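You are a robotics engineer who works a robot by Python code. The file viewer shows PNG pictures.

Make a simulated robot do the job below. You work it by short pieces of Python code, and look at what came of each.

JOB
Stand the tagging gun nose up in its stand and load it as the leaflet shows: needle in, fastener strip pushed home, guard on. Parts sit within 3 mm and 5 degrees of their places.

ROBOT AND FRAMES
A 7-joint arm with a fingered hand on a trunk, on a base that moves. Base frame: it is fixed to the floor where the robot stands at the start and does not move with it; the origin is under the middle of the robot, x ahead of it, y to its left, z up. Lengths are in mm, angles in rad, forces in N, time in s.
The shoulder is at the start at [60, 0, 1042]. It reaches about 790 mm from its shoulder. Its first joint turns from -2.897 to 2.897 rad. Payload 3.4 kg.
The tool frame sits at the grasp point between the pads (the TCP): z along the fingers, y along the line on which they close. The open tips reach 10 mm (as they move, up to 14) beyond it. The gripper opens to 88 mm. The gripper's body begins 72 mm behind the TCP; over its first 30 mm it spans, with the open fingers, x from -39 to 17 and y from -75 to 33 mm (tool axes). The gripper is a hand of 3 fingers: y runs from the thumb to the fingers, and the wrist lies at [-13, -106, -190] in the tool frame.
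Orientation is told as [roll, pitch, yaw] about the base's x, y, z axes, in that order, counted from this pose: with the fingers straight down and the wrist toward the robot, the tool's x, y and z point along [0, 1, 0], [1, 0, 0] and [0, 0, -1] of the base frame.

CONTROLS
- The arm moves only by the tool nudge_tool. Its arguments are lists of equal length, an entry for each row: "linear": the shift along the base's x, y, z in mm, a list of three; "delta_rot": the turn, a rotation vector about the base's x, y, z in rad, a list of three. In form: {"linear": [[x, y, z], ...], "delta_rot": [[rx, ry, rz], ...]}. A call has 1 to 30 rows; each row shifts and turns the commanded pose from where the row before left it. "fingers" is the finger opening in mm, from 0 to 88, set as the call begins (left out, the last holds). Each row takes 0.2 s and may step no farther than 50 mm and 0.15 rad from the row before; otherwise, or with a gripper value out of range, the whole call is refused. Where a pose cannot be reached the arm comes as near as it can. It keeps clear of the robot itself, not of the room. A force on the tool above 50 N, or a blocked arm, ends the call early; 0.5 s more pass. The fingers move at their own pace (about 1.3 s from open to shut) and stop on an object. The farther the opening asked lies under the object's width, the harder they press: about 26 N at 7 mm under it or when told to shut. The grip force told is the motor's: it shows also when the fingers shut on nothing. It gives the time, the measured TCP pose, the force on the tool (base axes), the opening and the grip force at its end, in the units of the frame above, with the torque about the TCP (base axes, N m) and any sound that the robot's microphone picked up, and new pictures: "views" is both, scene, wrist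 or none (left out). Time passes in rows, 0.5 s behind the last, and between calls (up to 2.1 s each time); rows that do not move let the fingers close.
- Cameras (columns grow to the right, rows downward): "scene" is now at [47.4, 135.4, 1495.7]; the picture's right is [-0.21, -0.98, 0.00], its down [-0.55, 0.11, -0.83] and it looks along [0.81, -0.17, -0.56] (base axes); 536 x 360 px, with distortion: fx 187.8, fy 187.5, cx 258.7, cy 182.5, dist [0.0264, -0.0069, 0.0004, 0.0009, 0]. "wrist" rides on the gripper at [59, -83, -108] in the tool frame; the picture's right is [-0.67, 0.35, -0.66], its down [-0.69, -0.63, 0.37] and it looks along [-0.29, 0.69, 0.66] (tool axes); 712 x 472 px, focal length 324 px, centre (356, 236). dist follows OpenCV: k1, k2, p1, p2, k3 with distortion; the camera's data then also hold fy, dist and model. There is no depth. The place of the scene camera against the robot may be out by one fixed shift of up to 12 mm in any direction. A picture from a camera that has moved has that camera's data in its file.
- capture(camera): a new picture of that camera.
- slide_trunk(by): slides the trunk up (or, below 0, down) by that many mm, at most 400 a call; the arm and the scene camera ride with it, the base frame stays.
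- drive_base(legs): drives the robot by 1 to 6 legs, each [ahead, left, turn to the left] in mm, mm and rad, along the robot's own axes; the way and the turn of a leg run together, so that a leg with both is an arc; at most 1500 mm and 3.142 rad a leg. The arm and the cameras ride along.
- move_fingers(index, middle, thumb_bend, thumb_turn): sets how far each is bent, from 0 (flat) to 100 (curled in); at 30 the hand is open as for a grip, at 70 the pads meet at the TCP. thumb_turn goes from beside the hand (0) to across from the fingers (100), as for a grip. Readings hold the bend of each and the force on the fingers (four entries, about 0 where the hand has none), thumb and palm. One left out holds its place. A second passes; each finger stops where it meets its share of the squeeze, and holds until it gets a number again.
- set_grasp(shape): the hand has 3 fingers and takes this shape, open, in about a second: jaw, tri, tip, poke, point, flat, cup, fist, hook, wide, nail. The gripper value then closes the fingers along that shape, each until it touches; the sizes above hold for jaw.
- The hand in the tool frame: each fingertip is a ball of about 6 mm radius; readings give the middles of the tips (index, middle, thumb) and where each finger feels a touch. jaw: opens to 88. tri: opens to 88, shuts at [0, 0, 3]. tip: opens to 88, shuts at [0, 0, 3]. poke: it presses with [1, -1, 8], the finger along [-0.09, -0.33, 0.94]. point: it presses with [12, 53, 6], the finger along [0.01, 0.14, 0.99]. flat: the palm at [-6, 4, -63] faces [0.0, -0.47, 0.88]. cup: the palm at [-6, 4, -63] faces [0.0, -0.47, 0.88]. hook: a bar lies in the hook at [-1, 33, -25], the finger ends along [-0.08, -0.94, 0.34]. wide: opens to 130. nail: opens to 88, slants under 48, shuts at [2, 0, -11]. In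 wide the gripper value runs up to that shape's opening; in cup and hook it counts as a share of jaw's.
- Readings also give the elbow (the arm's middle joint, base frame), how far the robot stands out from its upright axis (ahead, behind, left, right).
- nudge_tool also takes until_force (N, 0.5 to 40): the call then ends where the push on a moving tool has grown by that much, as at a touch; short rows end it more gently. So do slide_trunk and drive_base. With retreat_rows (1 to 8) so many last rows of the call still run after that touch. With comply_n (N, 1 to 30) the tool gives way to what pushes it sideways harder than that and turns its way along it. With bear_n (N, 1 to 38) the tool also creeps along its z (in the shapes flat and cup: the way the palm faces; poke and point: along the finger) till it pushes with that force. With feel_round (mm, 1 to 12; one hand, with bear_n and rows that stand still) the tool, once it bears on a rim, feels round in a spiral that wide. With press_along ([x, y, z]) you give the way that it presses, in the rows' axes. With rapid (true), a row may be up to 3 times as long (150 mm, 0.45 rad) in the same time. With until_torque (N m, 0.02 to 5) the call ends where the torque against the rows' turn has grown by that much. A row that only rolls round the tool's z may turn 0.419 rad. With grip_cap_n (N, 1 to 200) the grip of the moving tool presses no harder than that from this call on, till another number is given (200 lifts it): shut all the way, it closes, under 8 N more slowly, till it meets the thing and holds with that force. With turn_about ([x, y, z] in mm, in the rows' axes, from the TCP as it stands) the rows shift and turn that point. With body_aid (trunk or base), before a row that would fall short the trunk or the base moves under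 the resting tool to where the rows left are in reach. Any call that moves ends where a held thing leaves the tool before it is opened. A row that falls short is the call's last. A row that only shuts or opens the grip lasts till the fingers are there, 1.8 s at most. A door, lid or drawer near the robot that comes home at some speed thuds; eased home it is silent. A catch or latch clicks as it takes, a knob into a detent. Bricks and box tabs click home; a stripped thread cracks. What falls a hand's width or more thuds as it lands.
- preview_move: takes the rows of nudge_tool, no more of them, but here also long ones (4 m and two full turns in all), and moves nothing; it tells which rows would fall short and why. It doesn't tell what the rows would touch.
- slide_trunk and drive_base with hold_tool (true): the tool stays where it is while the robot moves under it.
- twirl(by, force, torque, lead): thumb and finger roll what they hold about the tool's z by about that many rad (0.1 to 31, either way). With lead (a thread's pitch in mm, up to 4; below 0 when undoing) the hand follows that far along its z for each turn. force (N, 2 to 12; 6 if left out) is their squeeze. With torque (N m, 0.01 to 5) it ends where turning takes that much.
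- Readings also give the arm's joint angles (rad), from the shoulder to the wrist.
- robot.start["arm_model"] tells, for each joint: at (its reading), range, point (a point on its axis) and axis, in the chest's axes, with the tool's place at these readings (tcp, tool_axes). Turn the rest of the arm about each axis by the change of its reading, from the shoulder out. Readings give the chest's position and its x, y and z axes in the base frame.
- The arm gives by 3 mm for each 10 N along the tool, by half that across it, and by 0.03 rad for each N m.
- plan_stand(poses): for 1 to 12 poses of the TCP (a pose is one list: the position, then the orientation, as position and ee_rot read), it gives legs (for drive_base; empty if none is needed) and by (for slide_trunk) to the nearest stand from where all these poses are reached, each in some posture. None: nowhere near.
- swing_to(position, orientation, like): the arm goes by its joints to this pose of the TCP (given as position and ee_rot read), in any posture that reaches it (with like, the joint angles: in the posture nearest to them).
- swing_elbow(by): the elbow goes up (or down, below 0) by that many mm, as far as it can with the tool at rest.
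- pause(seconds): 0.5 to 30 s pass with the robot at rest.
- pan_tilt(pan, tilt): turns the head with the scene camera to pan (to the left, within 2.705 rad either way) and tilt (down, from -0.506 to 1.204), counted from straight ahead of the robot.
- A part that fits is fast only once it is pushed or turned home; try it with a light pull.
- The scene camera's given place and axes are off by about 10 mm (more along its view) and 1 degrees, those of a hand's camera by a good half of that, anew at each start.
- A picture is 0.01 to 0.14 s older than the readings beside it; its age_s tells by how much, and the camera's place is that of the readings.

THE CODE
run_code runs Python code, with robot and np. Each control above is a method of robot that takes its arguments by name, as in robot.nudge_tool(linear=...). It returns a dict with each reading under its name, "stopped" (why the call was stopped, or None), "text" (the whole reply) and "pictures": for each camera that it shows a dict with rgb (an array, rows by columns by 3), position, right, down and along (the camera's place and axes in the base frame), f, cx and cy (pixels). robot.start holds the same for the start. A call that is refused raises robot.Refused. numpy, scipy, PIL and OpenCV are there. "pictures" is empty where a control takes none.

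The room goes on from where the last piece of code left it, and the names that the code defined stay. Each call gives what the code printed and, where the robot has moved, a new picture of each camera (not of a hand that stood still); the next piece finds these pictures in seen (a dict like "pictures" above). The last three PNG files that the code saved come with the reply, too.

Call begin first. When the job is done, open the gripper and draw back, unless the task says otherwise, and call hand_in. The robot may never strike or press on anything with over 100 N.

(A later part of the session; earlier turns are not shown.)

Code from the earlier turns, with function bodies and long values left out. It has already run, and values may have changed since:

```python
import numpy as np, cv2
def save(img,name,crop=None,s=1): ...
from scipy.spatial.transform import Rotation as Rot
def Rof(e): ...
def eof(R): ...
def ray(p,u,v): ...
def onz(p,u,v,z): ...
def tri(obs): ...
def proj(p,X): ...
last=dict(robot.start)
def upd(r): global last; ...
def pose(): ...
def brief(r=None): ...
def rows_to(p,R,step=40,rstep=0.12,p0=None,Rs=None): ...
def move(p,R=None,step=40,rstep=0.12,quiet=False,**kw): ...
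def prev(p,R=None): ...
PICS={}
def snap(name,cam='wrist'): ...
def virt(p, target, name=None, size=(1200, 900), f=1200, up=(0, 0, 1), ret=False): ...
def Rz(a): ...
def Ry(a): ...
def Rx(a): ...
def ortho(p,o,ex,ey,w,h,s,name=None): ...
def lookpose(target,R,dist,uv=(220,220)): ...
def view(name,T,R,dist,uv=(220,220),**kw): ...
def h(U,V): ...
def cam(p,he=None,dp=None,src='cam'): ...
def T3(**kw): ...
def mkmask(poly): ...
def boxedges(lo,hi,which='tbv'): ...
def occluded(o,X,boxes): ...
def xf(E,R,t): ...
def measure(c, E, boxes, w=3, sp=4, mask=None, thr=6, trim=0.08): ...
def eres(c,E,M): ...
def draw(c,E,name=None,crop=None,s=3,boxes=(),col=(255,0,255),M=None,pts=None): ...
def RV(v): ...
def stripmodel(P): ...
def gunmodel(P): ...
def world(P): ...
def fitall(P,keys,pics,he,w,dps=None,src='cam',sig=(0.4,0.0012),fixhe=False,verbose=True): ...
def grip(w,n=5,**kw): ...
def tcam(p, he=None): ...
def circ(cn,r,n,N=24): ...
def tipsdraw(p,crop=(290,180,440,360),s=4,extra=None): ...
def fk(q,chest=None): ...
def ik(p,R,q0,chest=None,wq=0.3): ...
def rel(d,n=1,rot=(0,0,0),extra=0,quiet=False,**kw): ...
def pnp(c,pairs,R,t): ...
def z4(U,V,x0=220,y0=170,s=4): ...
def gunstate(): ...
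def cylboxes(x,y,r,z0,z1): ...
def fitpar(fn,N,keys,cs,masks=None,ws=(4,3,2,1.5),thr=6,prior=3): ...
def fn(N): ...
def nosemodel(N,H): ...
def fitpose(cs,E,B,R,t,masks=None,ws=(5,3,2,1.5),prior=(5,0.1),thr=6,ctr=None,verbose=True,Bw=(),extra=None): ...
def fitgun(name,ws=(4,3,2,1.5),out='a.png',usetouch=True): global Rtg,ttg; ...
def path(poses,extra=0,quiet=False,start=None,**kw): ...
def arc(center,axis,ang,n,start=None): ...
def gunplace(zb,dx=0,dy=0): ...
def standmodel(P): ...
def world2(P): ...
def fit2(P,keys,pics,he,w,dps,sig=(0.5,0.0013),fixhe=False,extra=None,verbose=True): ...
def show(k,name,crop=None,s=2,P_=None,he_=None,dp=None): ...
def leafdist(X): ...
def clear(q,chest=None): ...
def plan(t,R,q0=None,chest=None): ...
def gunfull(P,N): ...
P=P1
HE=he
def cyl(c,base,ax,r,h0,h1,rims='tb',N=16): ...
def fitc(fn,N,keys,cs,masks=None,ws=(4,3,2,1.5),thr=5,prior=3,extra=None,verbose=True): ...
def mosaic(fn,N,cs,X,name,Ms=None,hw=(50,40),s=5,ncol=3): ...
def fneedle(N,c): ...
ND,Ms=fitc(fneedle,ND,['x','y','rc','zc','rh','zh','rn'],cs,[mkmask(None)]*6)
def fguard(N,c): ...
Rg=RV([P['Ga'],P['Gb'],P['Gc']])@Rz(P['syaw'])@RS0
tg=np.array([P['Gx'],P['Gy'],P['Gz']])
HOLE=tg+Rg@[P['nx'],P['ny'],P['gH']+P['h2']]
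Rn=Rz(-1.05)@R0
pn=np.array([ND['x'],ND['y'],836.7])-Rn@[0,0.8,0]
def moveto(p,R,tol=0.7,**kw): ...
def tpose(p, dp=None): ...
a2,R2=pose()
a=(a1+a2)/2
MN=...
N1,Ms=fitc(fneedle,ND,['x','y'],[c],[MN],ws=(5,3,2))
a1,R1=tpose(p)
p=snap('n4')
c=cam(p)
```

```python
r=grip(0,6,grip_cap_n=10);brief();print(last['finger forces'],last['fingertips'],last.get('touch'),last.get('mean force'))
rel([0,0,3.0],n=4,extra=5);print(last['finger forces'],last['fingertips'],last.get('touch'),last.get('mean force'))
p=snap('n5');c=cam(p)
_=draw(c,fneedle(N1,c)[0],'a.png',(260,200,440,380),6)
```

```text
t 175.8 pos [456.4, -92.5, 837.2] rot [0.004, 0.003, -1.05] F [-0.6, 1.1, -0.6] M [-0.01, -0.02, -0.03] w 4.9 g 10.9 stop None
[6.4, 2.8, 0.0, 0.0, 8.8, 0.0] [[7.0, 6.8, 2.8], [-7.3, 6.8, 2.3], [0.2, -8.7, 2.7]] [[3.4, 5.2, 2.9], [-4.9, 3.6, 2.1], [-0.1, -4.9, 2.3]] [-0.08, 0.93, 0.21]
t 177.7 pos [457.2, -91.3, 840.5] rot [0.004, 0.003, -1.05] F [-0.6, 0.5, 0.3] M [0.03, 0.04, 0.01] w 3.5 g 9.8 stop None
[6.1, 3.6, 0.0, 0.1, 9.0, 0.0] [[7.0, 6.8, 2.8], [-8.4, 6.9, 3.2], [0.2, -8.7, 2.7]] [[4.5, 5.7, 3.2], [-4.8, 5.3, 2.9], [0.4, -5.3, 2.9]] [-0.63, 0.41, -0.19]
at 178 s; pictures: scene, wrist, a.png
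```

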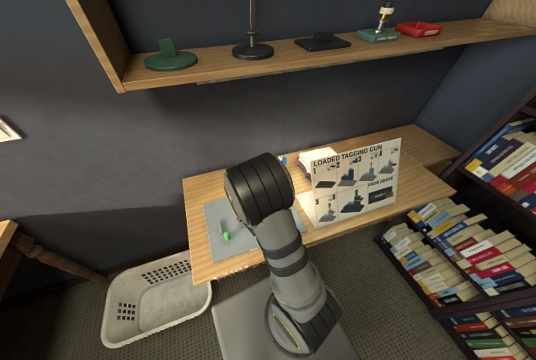

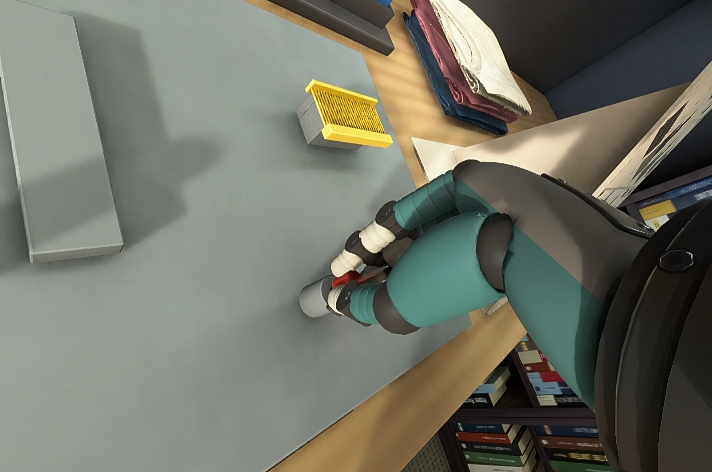

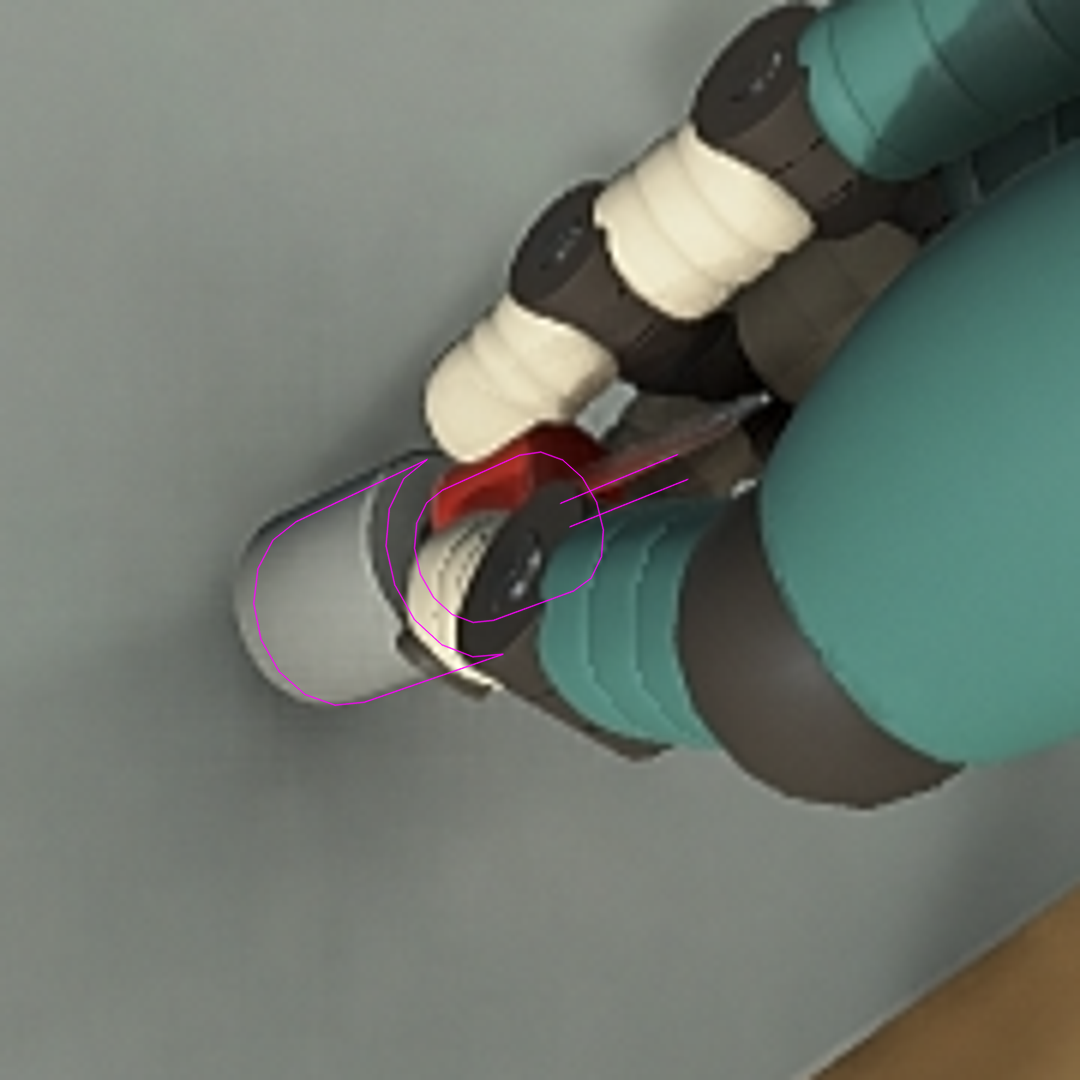

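```python
rel([0,0,30],n=12,extra=3);print(last['finger forces'],last['fingertips'],last.get('touch'),last.get('mean force'))
p=snap('n6');c=cam(p)
save(p['rgb'],'a.png',(270,230,410,350),9)
```

```text
t 180.8 pos [457.3, -92.1, 871.8] rot [0.003, 0.003, -1.05] F [0.0, 0.8, 0.0] M [0.0, 0.03, -0.03] w 4.9 g 10.3 stop None
[6.7, 3.5, 0.1, 0.0, 8.5, 0.0] [[7.9, 5.1, 2.6], [-8.1, 7.6, 2.9], [0.1, -8.2, 1.7]] [[5.0, 4.7, 3.9], [-4.8, 4.9, 2.7], [0.1, -3.7, 1.3]] [0.23, 0.06, -0.14]
at 181 s; pictures: scene, wrist, a.png
```

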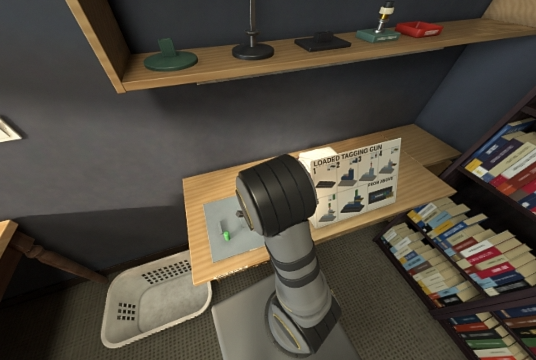

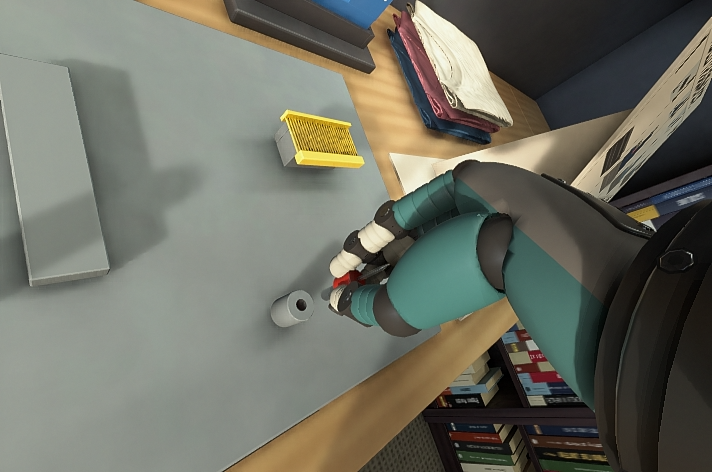

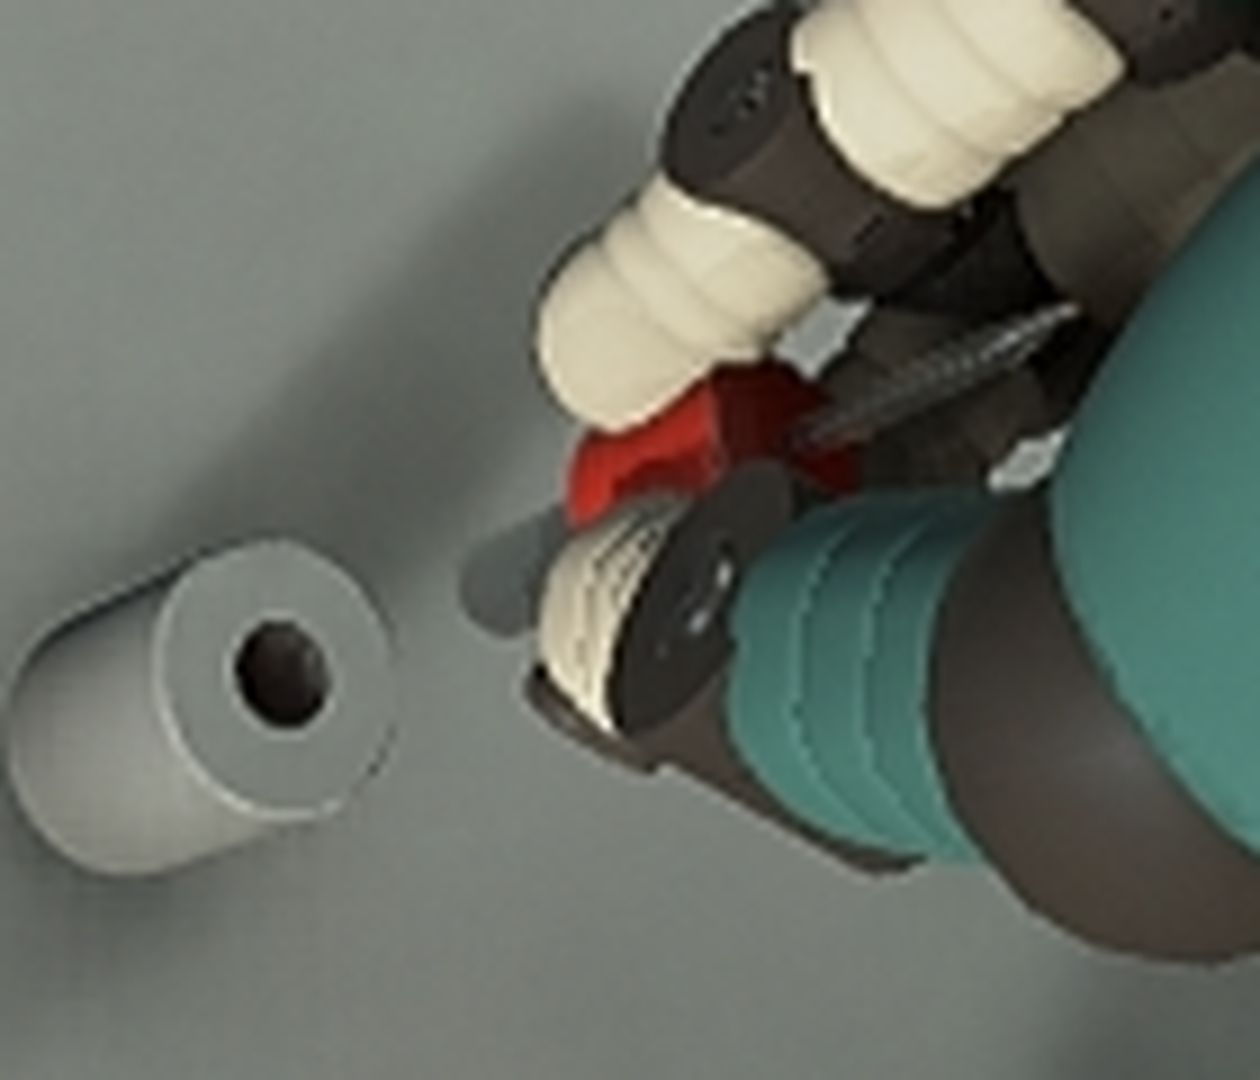

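```python
def zz(U,V,x0,y0,s): return (x0+(U+0.5)/s-0.5,y0+(V+0.5)/s-0.5)
def closest(c,uv,b,ax):
    o,d=ray(c,*uv);A=np.stack([d,-np.array(ax,float)],1);s=np.linalg.lstsq(A,np.array(b)-o,rcond=None)[0];return s[1],np.linalg.norm(A@s-(np.array(b)-o))
print('tip z',closest(cam(PICS['n1']),zz(669,377,240,220,6),(456.68,-92.83,0),(0,0,1)))
a,Ra=pose()
move([a[0]+30,a[1],930],Rn,step=15)
move([620,-200,990],Rn,step=25)
move(HOLE+[0,0,58],Rn,step=20)
upd(robot.pause(seconds=0.5));print(last['joint angles'],last['finger forces'],last['fingertips'])
p=snap('n7');save(p['rgb'],'a.png',(270,230,410,350),9)
```

```text
tip z (np.float64(857.6328812986862), np.float64(0.09652627325698193))
t 182.4 pos [484.1, -93.3, 929.1] rot [-0.001, -0.001, -1.05] F [0.5, -0.1, -0.2] M [0.01, 0.03, 0.0] w 5.1 g 9.8 stop None
t 184.5 pos [622.8, -198.1, 990.0] rot [-0.003, 0.0, -1.05] F [0.3, -0.3, 0.7] M [-0.02, 0.01, -0.01] w 5.1 g 10.3 stop None
t 186.6 pos [718.9, -282.3, 990.0] rot [-0.001, -0.001, -1.05] F [0.1, -0.5, 0.3] M [-0.03, 0.01, 0.0] w 5.1 g 10.4 stop None
[0.344, 0.956, -0.061, 0.883, -0.471, 0.836, 0.923] [7.7, 4.4, 0.0, 0.0, 8.1, 0.1] [[7.2, 6.1, 3.0], [-8.1, 7.6, 2.9], [0.1, -8.2, 1.7]]
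at 187 s; pictures: scene, wrist, a.png
```

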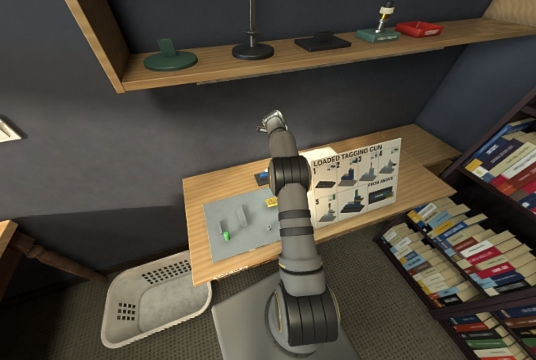

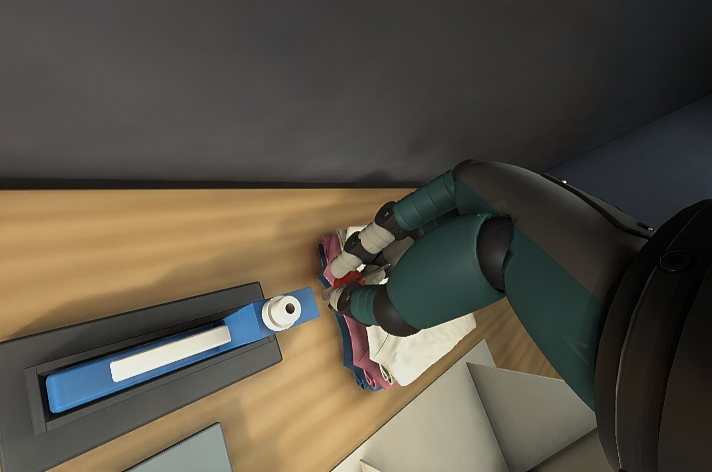

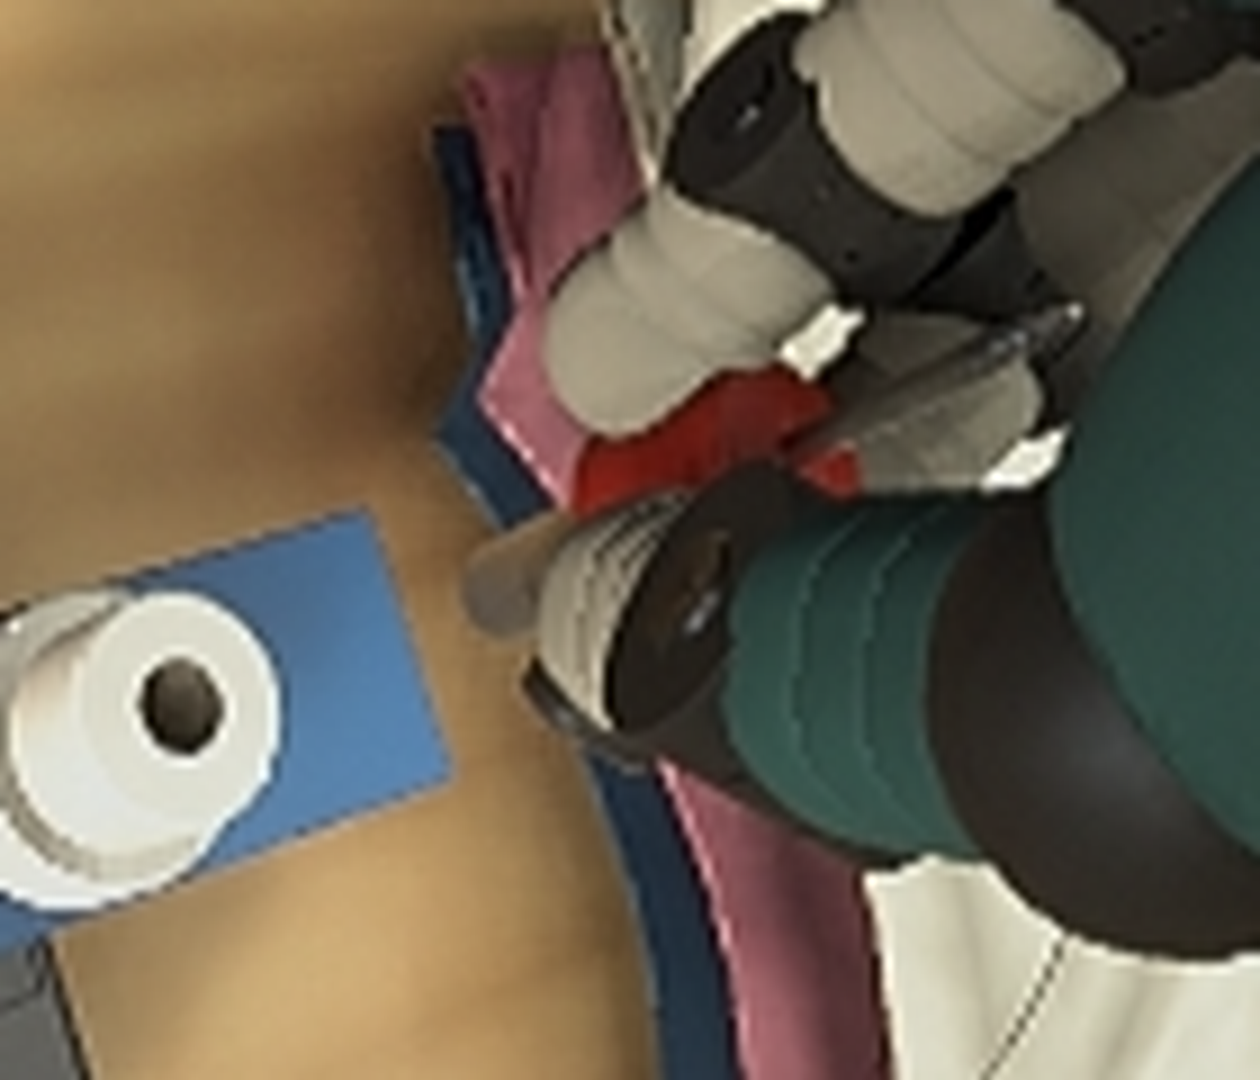

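```python
NH=dict(x=0,y=1.0,z=4,ax=0,ay=0,Ls=13,rs=2.6)
def naxis(N): return np.array([N['ax'],N['ay'],1])/np.linalg.norm([N['ax'],N['ay'],1])
def fheld(N,c):
    b=np.array([N['x'],N['y'],N['z']]);up=-naxis(N)
    return np.concatenate([cyl(c,b,up,N['rs'],-5.4-N['Ls'],-12,'b'),cyl(c,b,up,5.85,-5.1,5.1,'tb')[2:],cyl(c,b,up,1.0,8,20,'')]),[]
def inmask(poly):
    m=np.zeros((472,712),np.uint8)
    for q in poly: cv2.fillPoly(m,[np.round(np.array([zz(u,v,270,230,9) for u,v in q])).astype(np.int32)],1)
    return m
MH=inmask([[(400,520),(560,470),(535,560),(520,670),(420,680)],[(540,440),(590,440),(585,520),(550,520)],[(745,345),(800,350),(840,390),(810,410),(740,385)],[(840,380),(1000,310),(1020,370),(870,440)],[(840,450),(880,440),(880,485),(845,485)]])
def fitneedle(name,tip,N,out='a.png',hz=None):
    c=tcam(PICS[name]);uv=zz(*tip,270,230,9)
    def ex(Q):
        b=np.array([Q['x'],Q['y'],Q['z']]);return np.r_[(proj(c,b-naxis(Q)*25.5)[0]-uv)/0.3,(Q['x']-0)/0.4,(Q['y']-1.0)/0.4]
    N,Ms=fitc(fheld,N,list(N),[c],[MH],ws=(4,3,2,1.5),extra=ex,prior=dict(ax=0.15,ay=0.15),thr=3)
    b=np.array([N['x'],N['y'],N['z']]);end=b+naxis(N)*(5.4+N['Ls']);print('end',end)
    draw(c,fheld(N,c)[0],out,(270,230,410,350),9,M=Ms[0],pts=[b-naxis(N)*25.5,end])
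    return N,end
NH6,e6=fitneedle('n6',(1078,308),NH,'a.png')
NH7,e7=fitneedle('n7',(1082,309),NH6,'b.png')
```

```text
n 54 mad 0.21 {'x': (-0.082, 0.21), 'y': (0.879, 0.331), 'z': (3.548, 0.448), 'ax': (0.033, 0.009), 'ay': (-0.136, 0.015), 'Ls': (12.465, 0.489), 'rs': (2.727, 0.17)}
end [ 0.506 -1.521 21.241]
n 48 mad 0.14 {'x': (-0.122, 0.211), 'y': (0.948, 0.33), 'z': (3.536, 0.439), 'ax': (0.039, 0.009), 'ay': (-0.142, 0.015), 'Ls': (12.589, 0.471), 'rs': (2.669, 0.166)}
end [ 0.57  -1.581 21.333]
at 187 s; pictures: a.png, b.png
```

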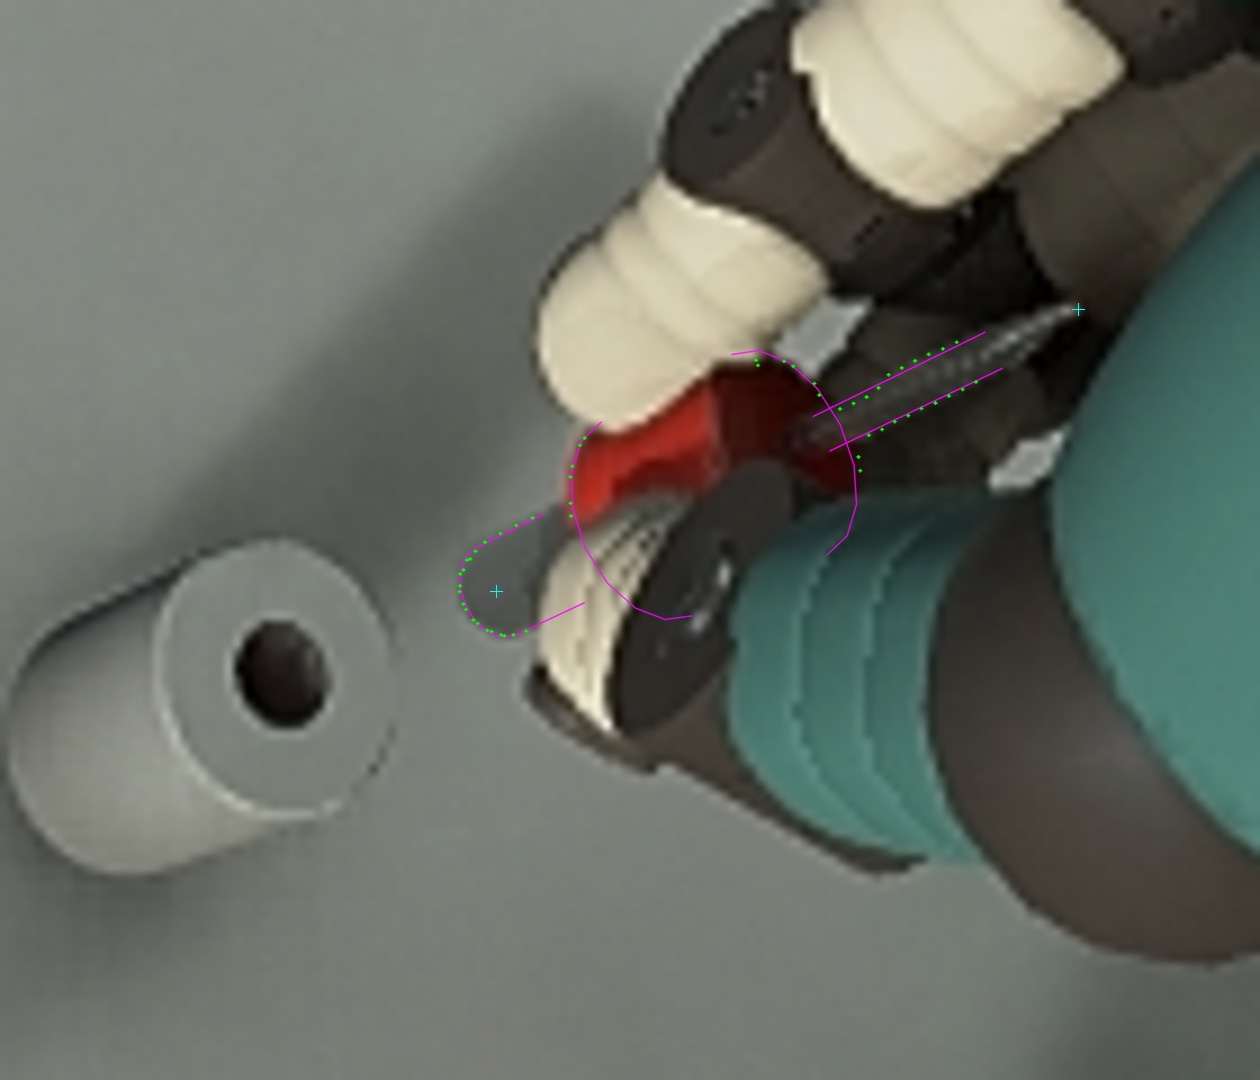

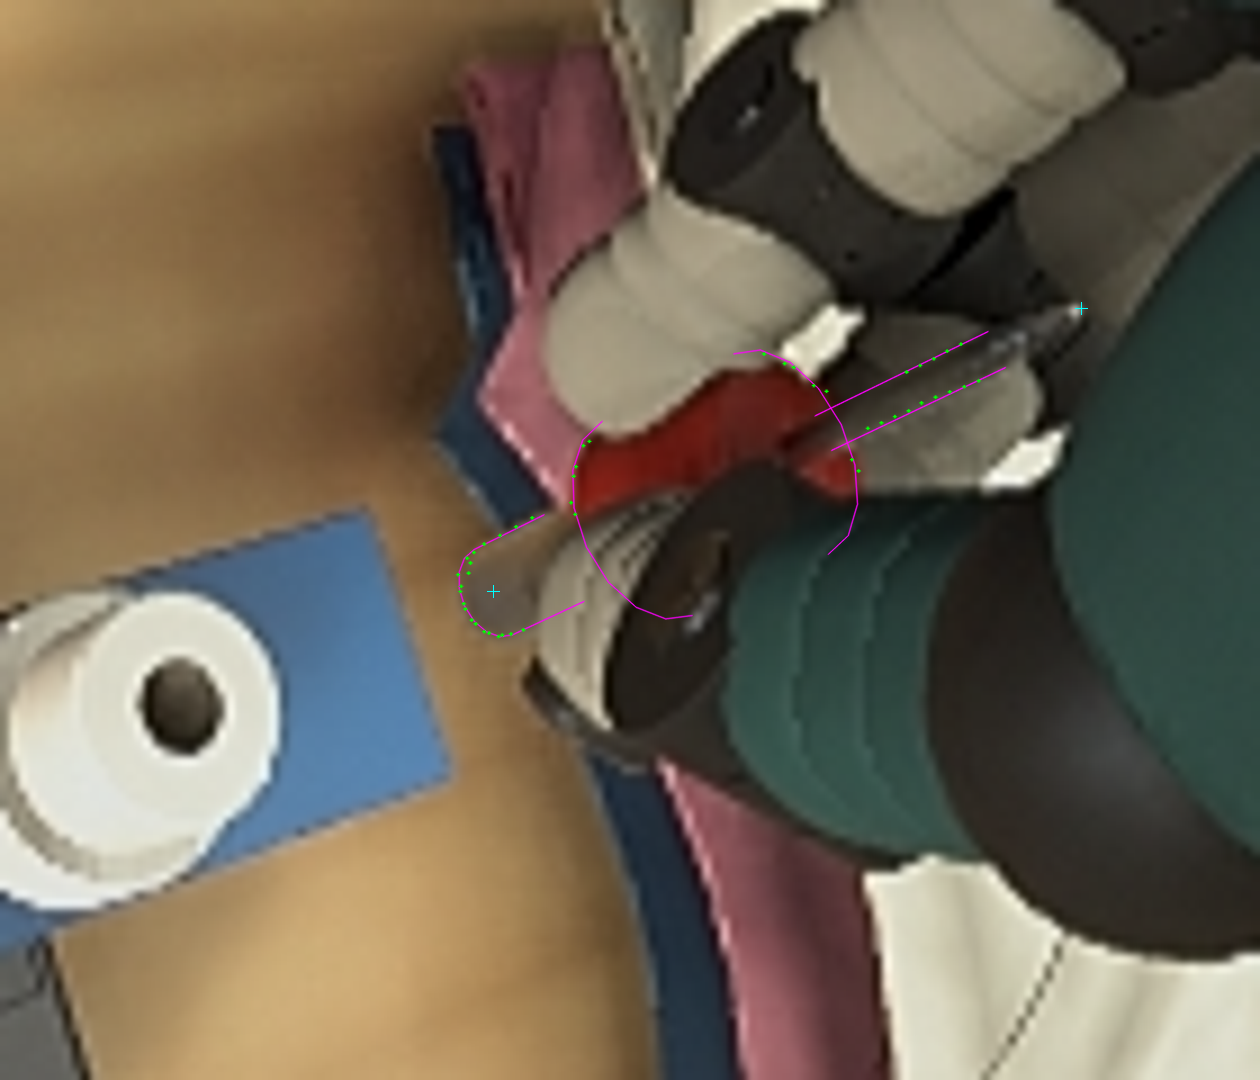

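```python
def align(R,a_tool,a_world):
    a=R@a_tool;ax=np.cross(a,a_world);s=np.linalg.norm(ax)
    return RV(ax/s*np.arctan2(s,a@a_world))@R if s>1e-9 else R
NH=NH7;nend=(e6+e7)/2;nax=(naxis(NH6)+naxis(NH7))/2
Ri=align(Rn,nax,np.array([0,0,-1.]))
pt=HOLE+[0,0,4]-Ri@nend;plan(pt,Ri)
move(pt+[0,0,15],Ri,step=8,rstep=0.04)
moveto(pt,Ri,step=3,until_force=2)
upd(robot.pause(seconds=0.5))
def nosefit(name,mask,out='b.png',ws=(5,3,2,1.5),crop=(240,240,380,360)):
    p=PICS[name];c=cam(p)
    E,B=gunfull(P,P);E=np.array([e for e in E if min(e[0][2],e[1][2])>30])
    R,t,Ms=fitpose([c],E,B,Rg,tg,[mask],ws=ws,prior=(1.5,1.5,0.5,0.003,0.003,0.003),ctr=[P['nx'],0,117])
    draw(c,xf(E,R,t),out,crop,9,[(R,t,lo,hi) for lo,hi in B],M=Ms[0])
    a1,R1=tpose(p);hole=t+R@[P['nx'],P['ny'],P['gH']+P['h2']]
    return hole,a1,R1,R,t
MN2=mkmask([(327,265),(345,240),(400,180),(455,155),(712,190),(712,472),(590,472),(505,312),(400,345),(345,322),(325,310),(318,297),(322,287),(331,283)])
p=snap('n8');NH8,e8=fitneedle('n8',(1082,309),NH7,'a.png')
hole,a1,R1,_,_=nosefit('n8',MN2);print('hole',hole,'end - hole',a1+R1@e8-hole,'axis',R1@naxis(NH8))
```

```text
t [ 717. -280.  957.] q [ 0.2    0.938 -0.234  1.096 -0.615  0.629  1.167] err 0.0 elbow [ 376.  -53. 1234.] wrist [ 647. -169. 1131.] leaflet clearance (np.float64(178.0), np.float64(166.0), np.float64(234.0))
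t 188.4 pos [716.8, -279.3, 972.1] rot [-0.033, -0.137, -1.049] F [-0.6, -0.7, 0.1] M [0.01, -0.01, 0.03] w 5.1 g 9.8 stop None
t 191.2 pos [717.7, -280.0, 958.5] rot [-0.04, -0.139, -1.042] F [0.4, 0.0, 0.4] M [0.0, 0.02, 0.0] w 4.6 g 10.0 stop None
n 44 mad 0.22 {'x': (-0.35, 0.214), 'y': (0.794, 0.33), 'z': (3.804, 0.453), 'ax': (0.043, 0.01), 'ay': (-0.161, 0.016), 'Ls': (11.971, 0.5), 'rs': (2.635, 0.179)}
end [ 0.392 -1.961 20.939]
n 220 mad 0.55 shift [0.078 0.291 0.142] rot deg [-0.024 -0.025  0.239] sd [0.074 0.35  0.383] [0.169 0.117 0.137]
hole [ 717.826 -281.112  932.333] end - hole [-1.896  0.118  4.553] axis [-0.01   0.019 -1.   ]
at 192 s; pictures: scene, wrist, a.png, b.png
```

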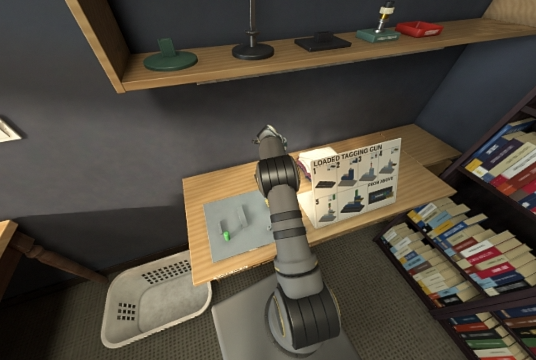

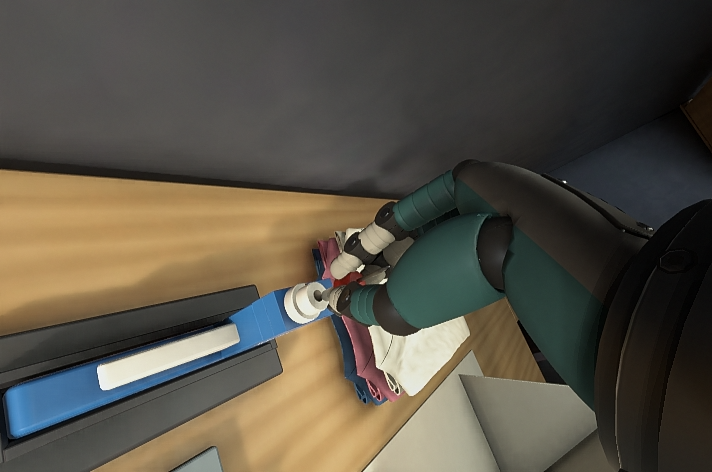

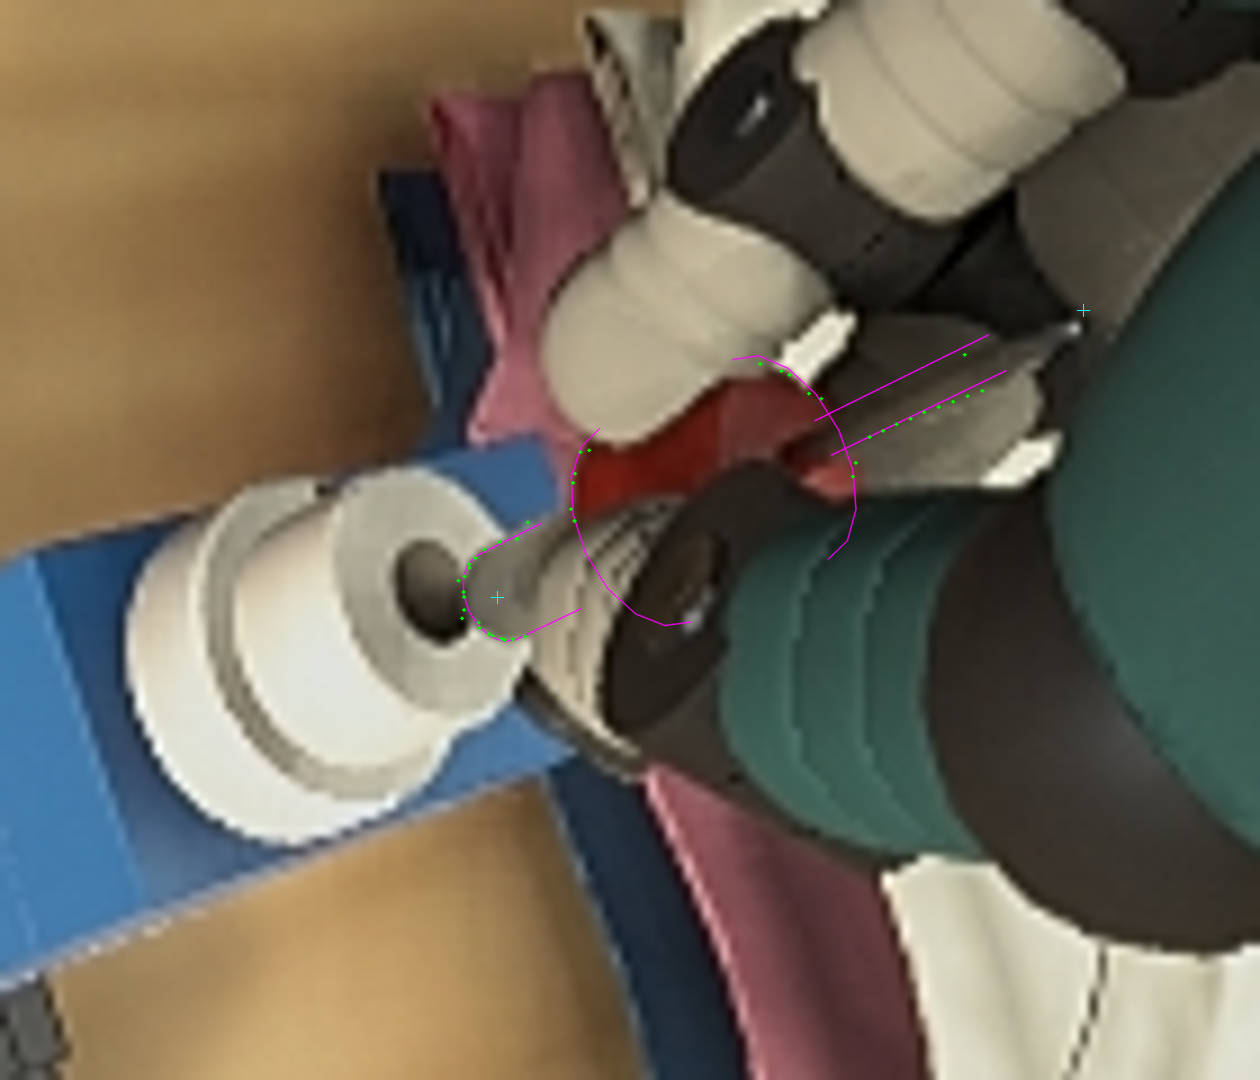

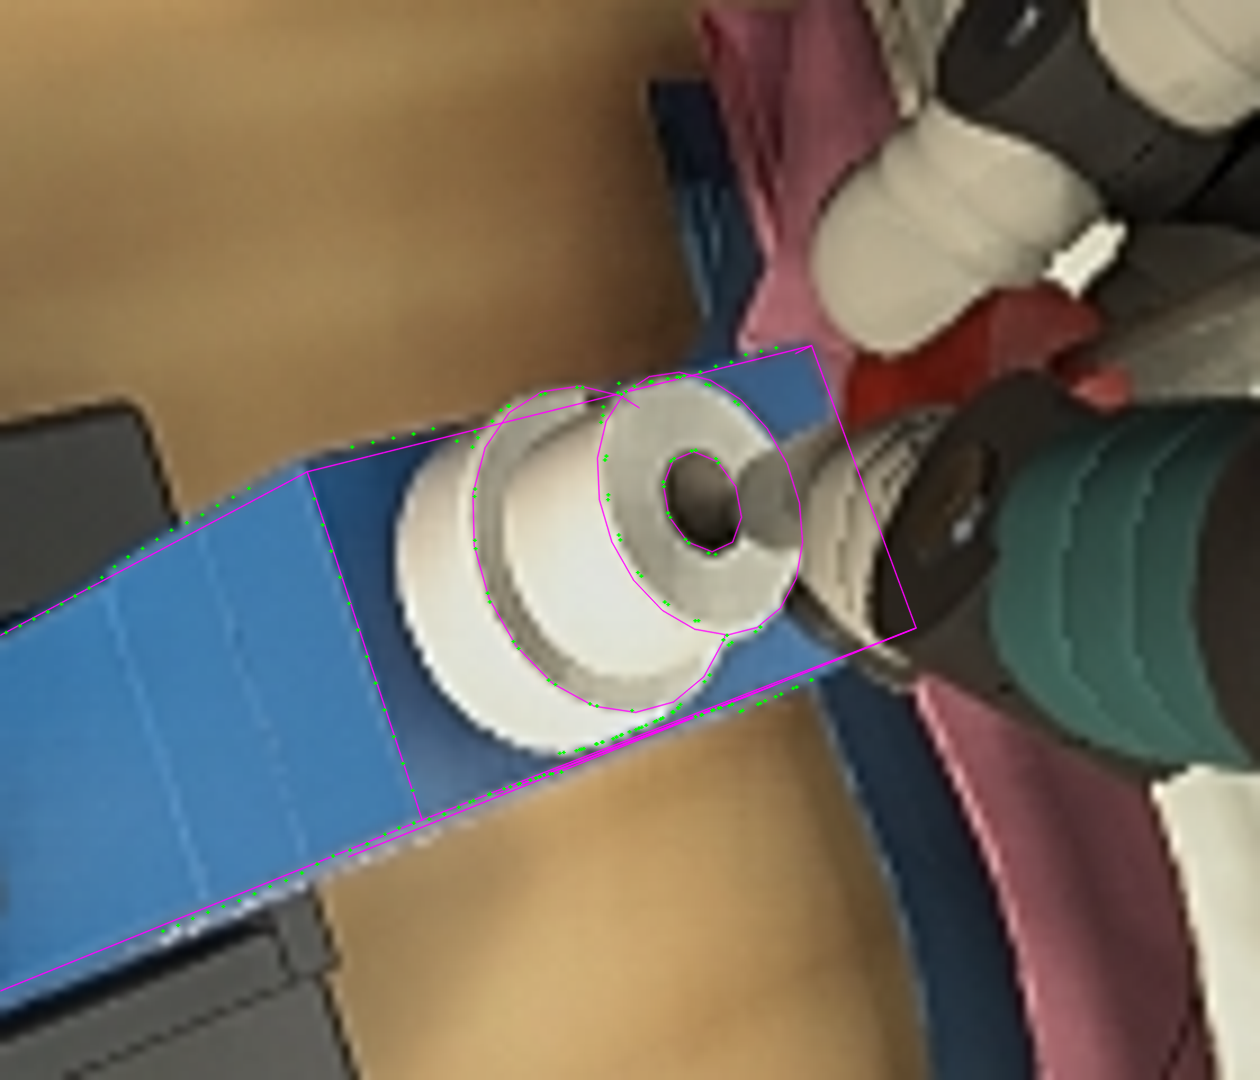

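```python
NH8,e8=fitneedle('n8',(1080,325),NH7,'a.png')
d=a1+R1@e8-hole;print(d,R1@naxis(NH8))
Rc=align(R1,naxis(NH8),np.array([0,0,-1.]))
dr=Rot.from_matrix(Rc@R1.T).as_rotvec();print(dr)
tgt_=hole+[0,0,2.0]-Rc@e8
rel(tgt_-a1,n=3,rot=dr,until_force=2)
upd(robot.pause(seconds=0.6))
p=snap('n9');save(p['rgb'],'b.png',(270,230,410,350),9)
```

```text
n 45 mad 0.22 {'x': (-0.491, 0.213), 'y': (0.734, 0.33), 'z': (3.973, 0.43), 'ax': (0.044, 0.009), 'ay': (-0.132, 0.014), 'Ls': (12.296, 0.482), 'rs': (2.609, 0.184)}
end [ 0.28  -1.585 21.499]
[-1.787 -0.338  4.055] [ 0.005 -0.005 -1.   ]
[0.005 0.005 0.   ]
t 192.8 pos [719.2, -279.8, 955.3] rot [-0.039, -0.137, -1.042] F [0.1, 0.4, -0.2] M [0.02, 0.0, 0.0] w 4.6 g 9.8 stop None
at 193 s; pictures: scene, wrist, a.png, b.png
```

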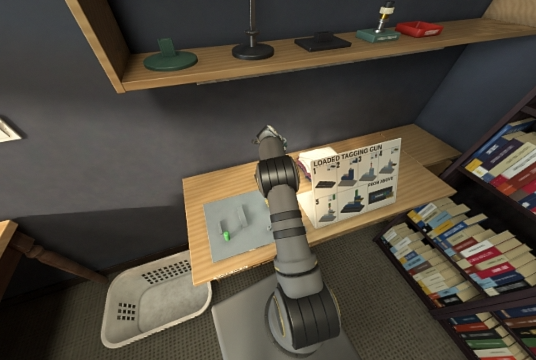

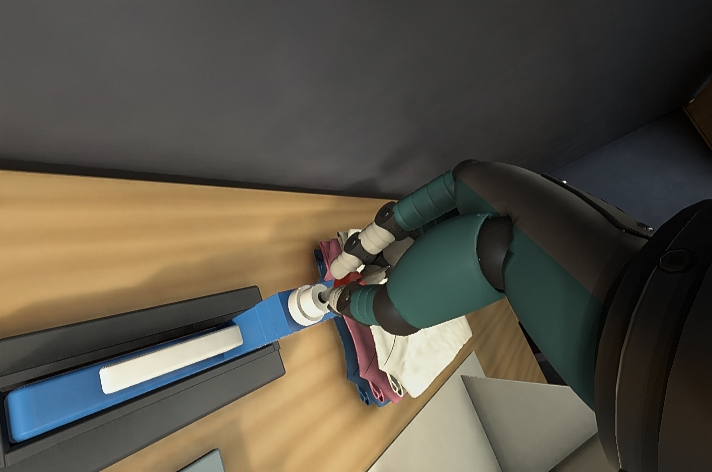

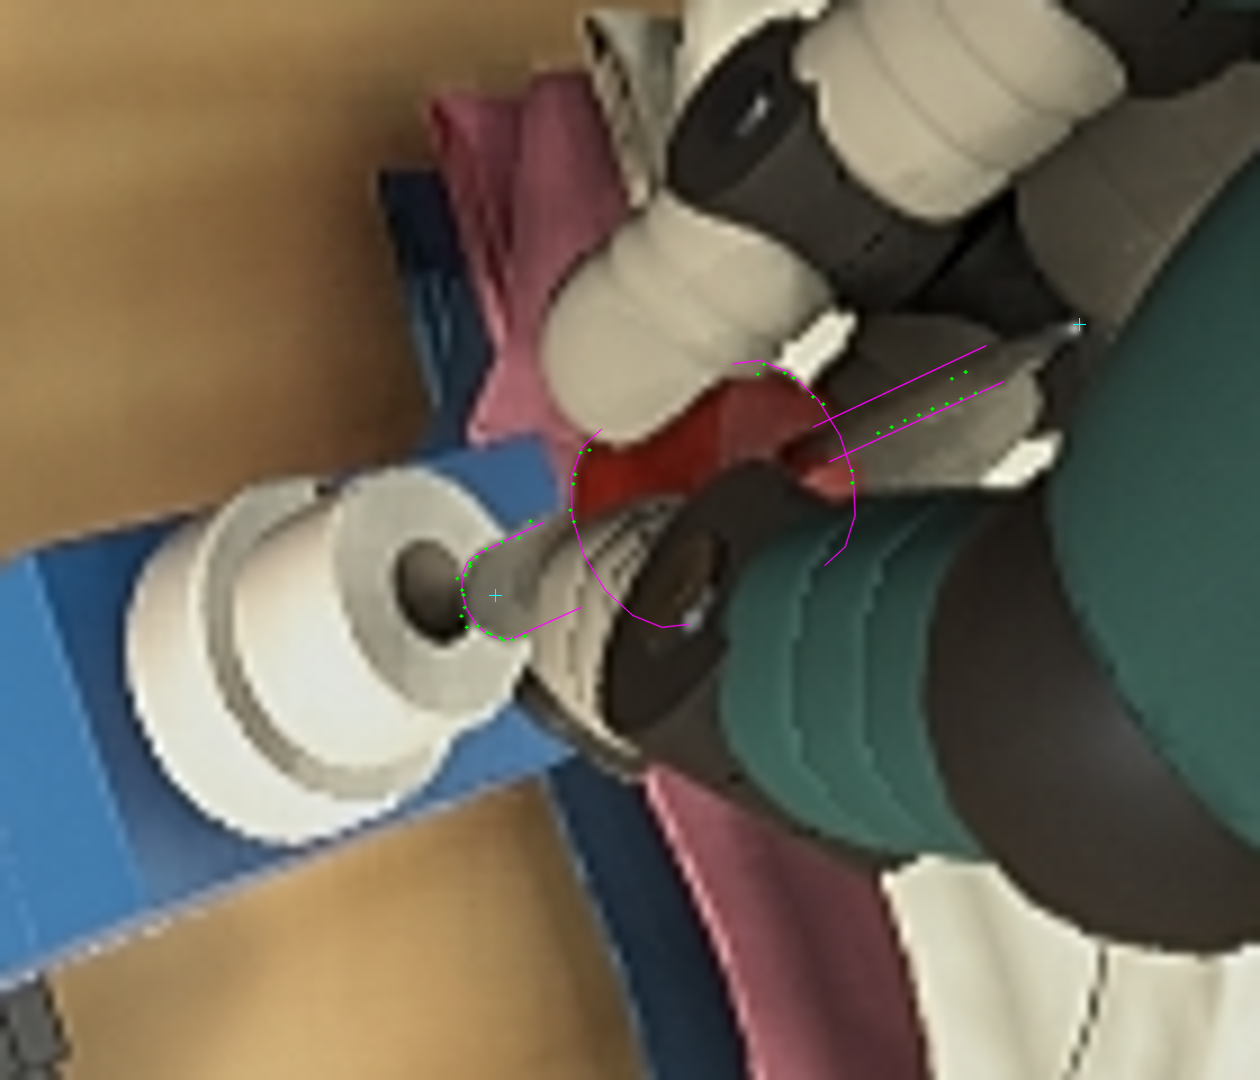

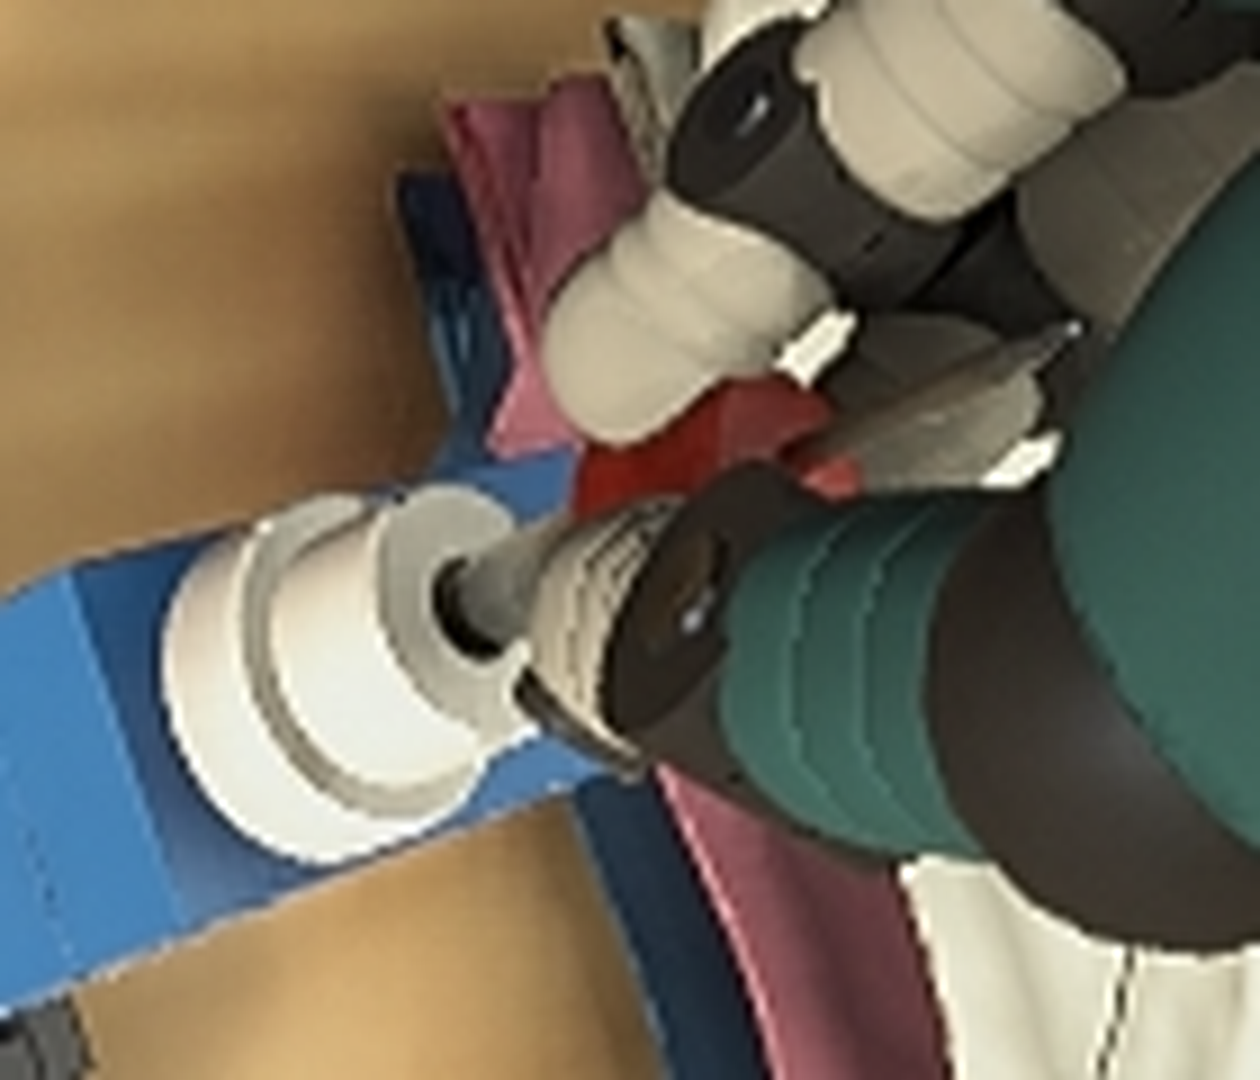

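```python
hole,a1,R1,_,_=nosefit('n9',MN2);print('end - hole',a1+R1@e8-hole)
r=rel([0,0,-6],n=12,until_force=1.5)
upd(robot.pause(seconds=0.8));brief();print(last['finger forces'])
p=snap('n10');save(p['rgb'],'a.png',(270,230,410,350),9)
hole,a1,R1,_,_=nosefit('n10',MN2);print('end - hole',a1+R1@e8-hole)
```

```text
n 239 mad 0.68 shift [0.506 1.364 0.211] rot deg [0.046 0.081 0.111] sd [0.082 0.35  0.386] [0.168 0.109 0.132]
end - hole [ 0.156 -1.265  0.729]
t 196.3 pos [719.3, -282.0, 949.6] rot [-0.039, -0.137, -1.042] F [0.4, 0.4, -0.4] M [0.04, 0.03, 0.01] w 4.6 g 10.1 stop None
t 197.1 pos [719.2, -282.0, 949.4] rot [-0.039, -0.137, -1.042] F [-0.2, 1.1, -0.7] M [0.03, -0.01, 0.0] w 4.6 g 9.8 stop None
[7.5, 4.1, 0.1, 0.1, 7.5, 0.0]
n 203 mad 0.63 shift [ 1.842 -0.251  0.225] rot deg [0.011 0.13  0.216] sd [0.085 0.361 0.392] [0.169 0.111 0.135]
end - hole [-0.037 -0.968 -4.265]
at 197 s; pictures: scene, wrist, a.png, b.png
```

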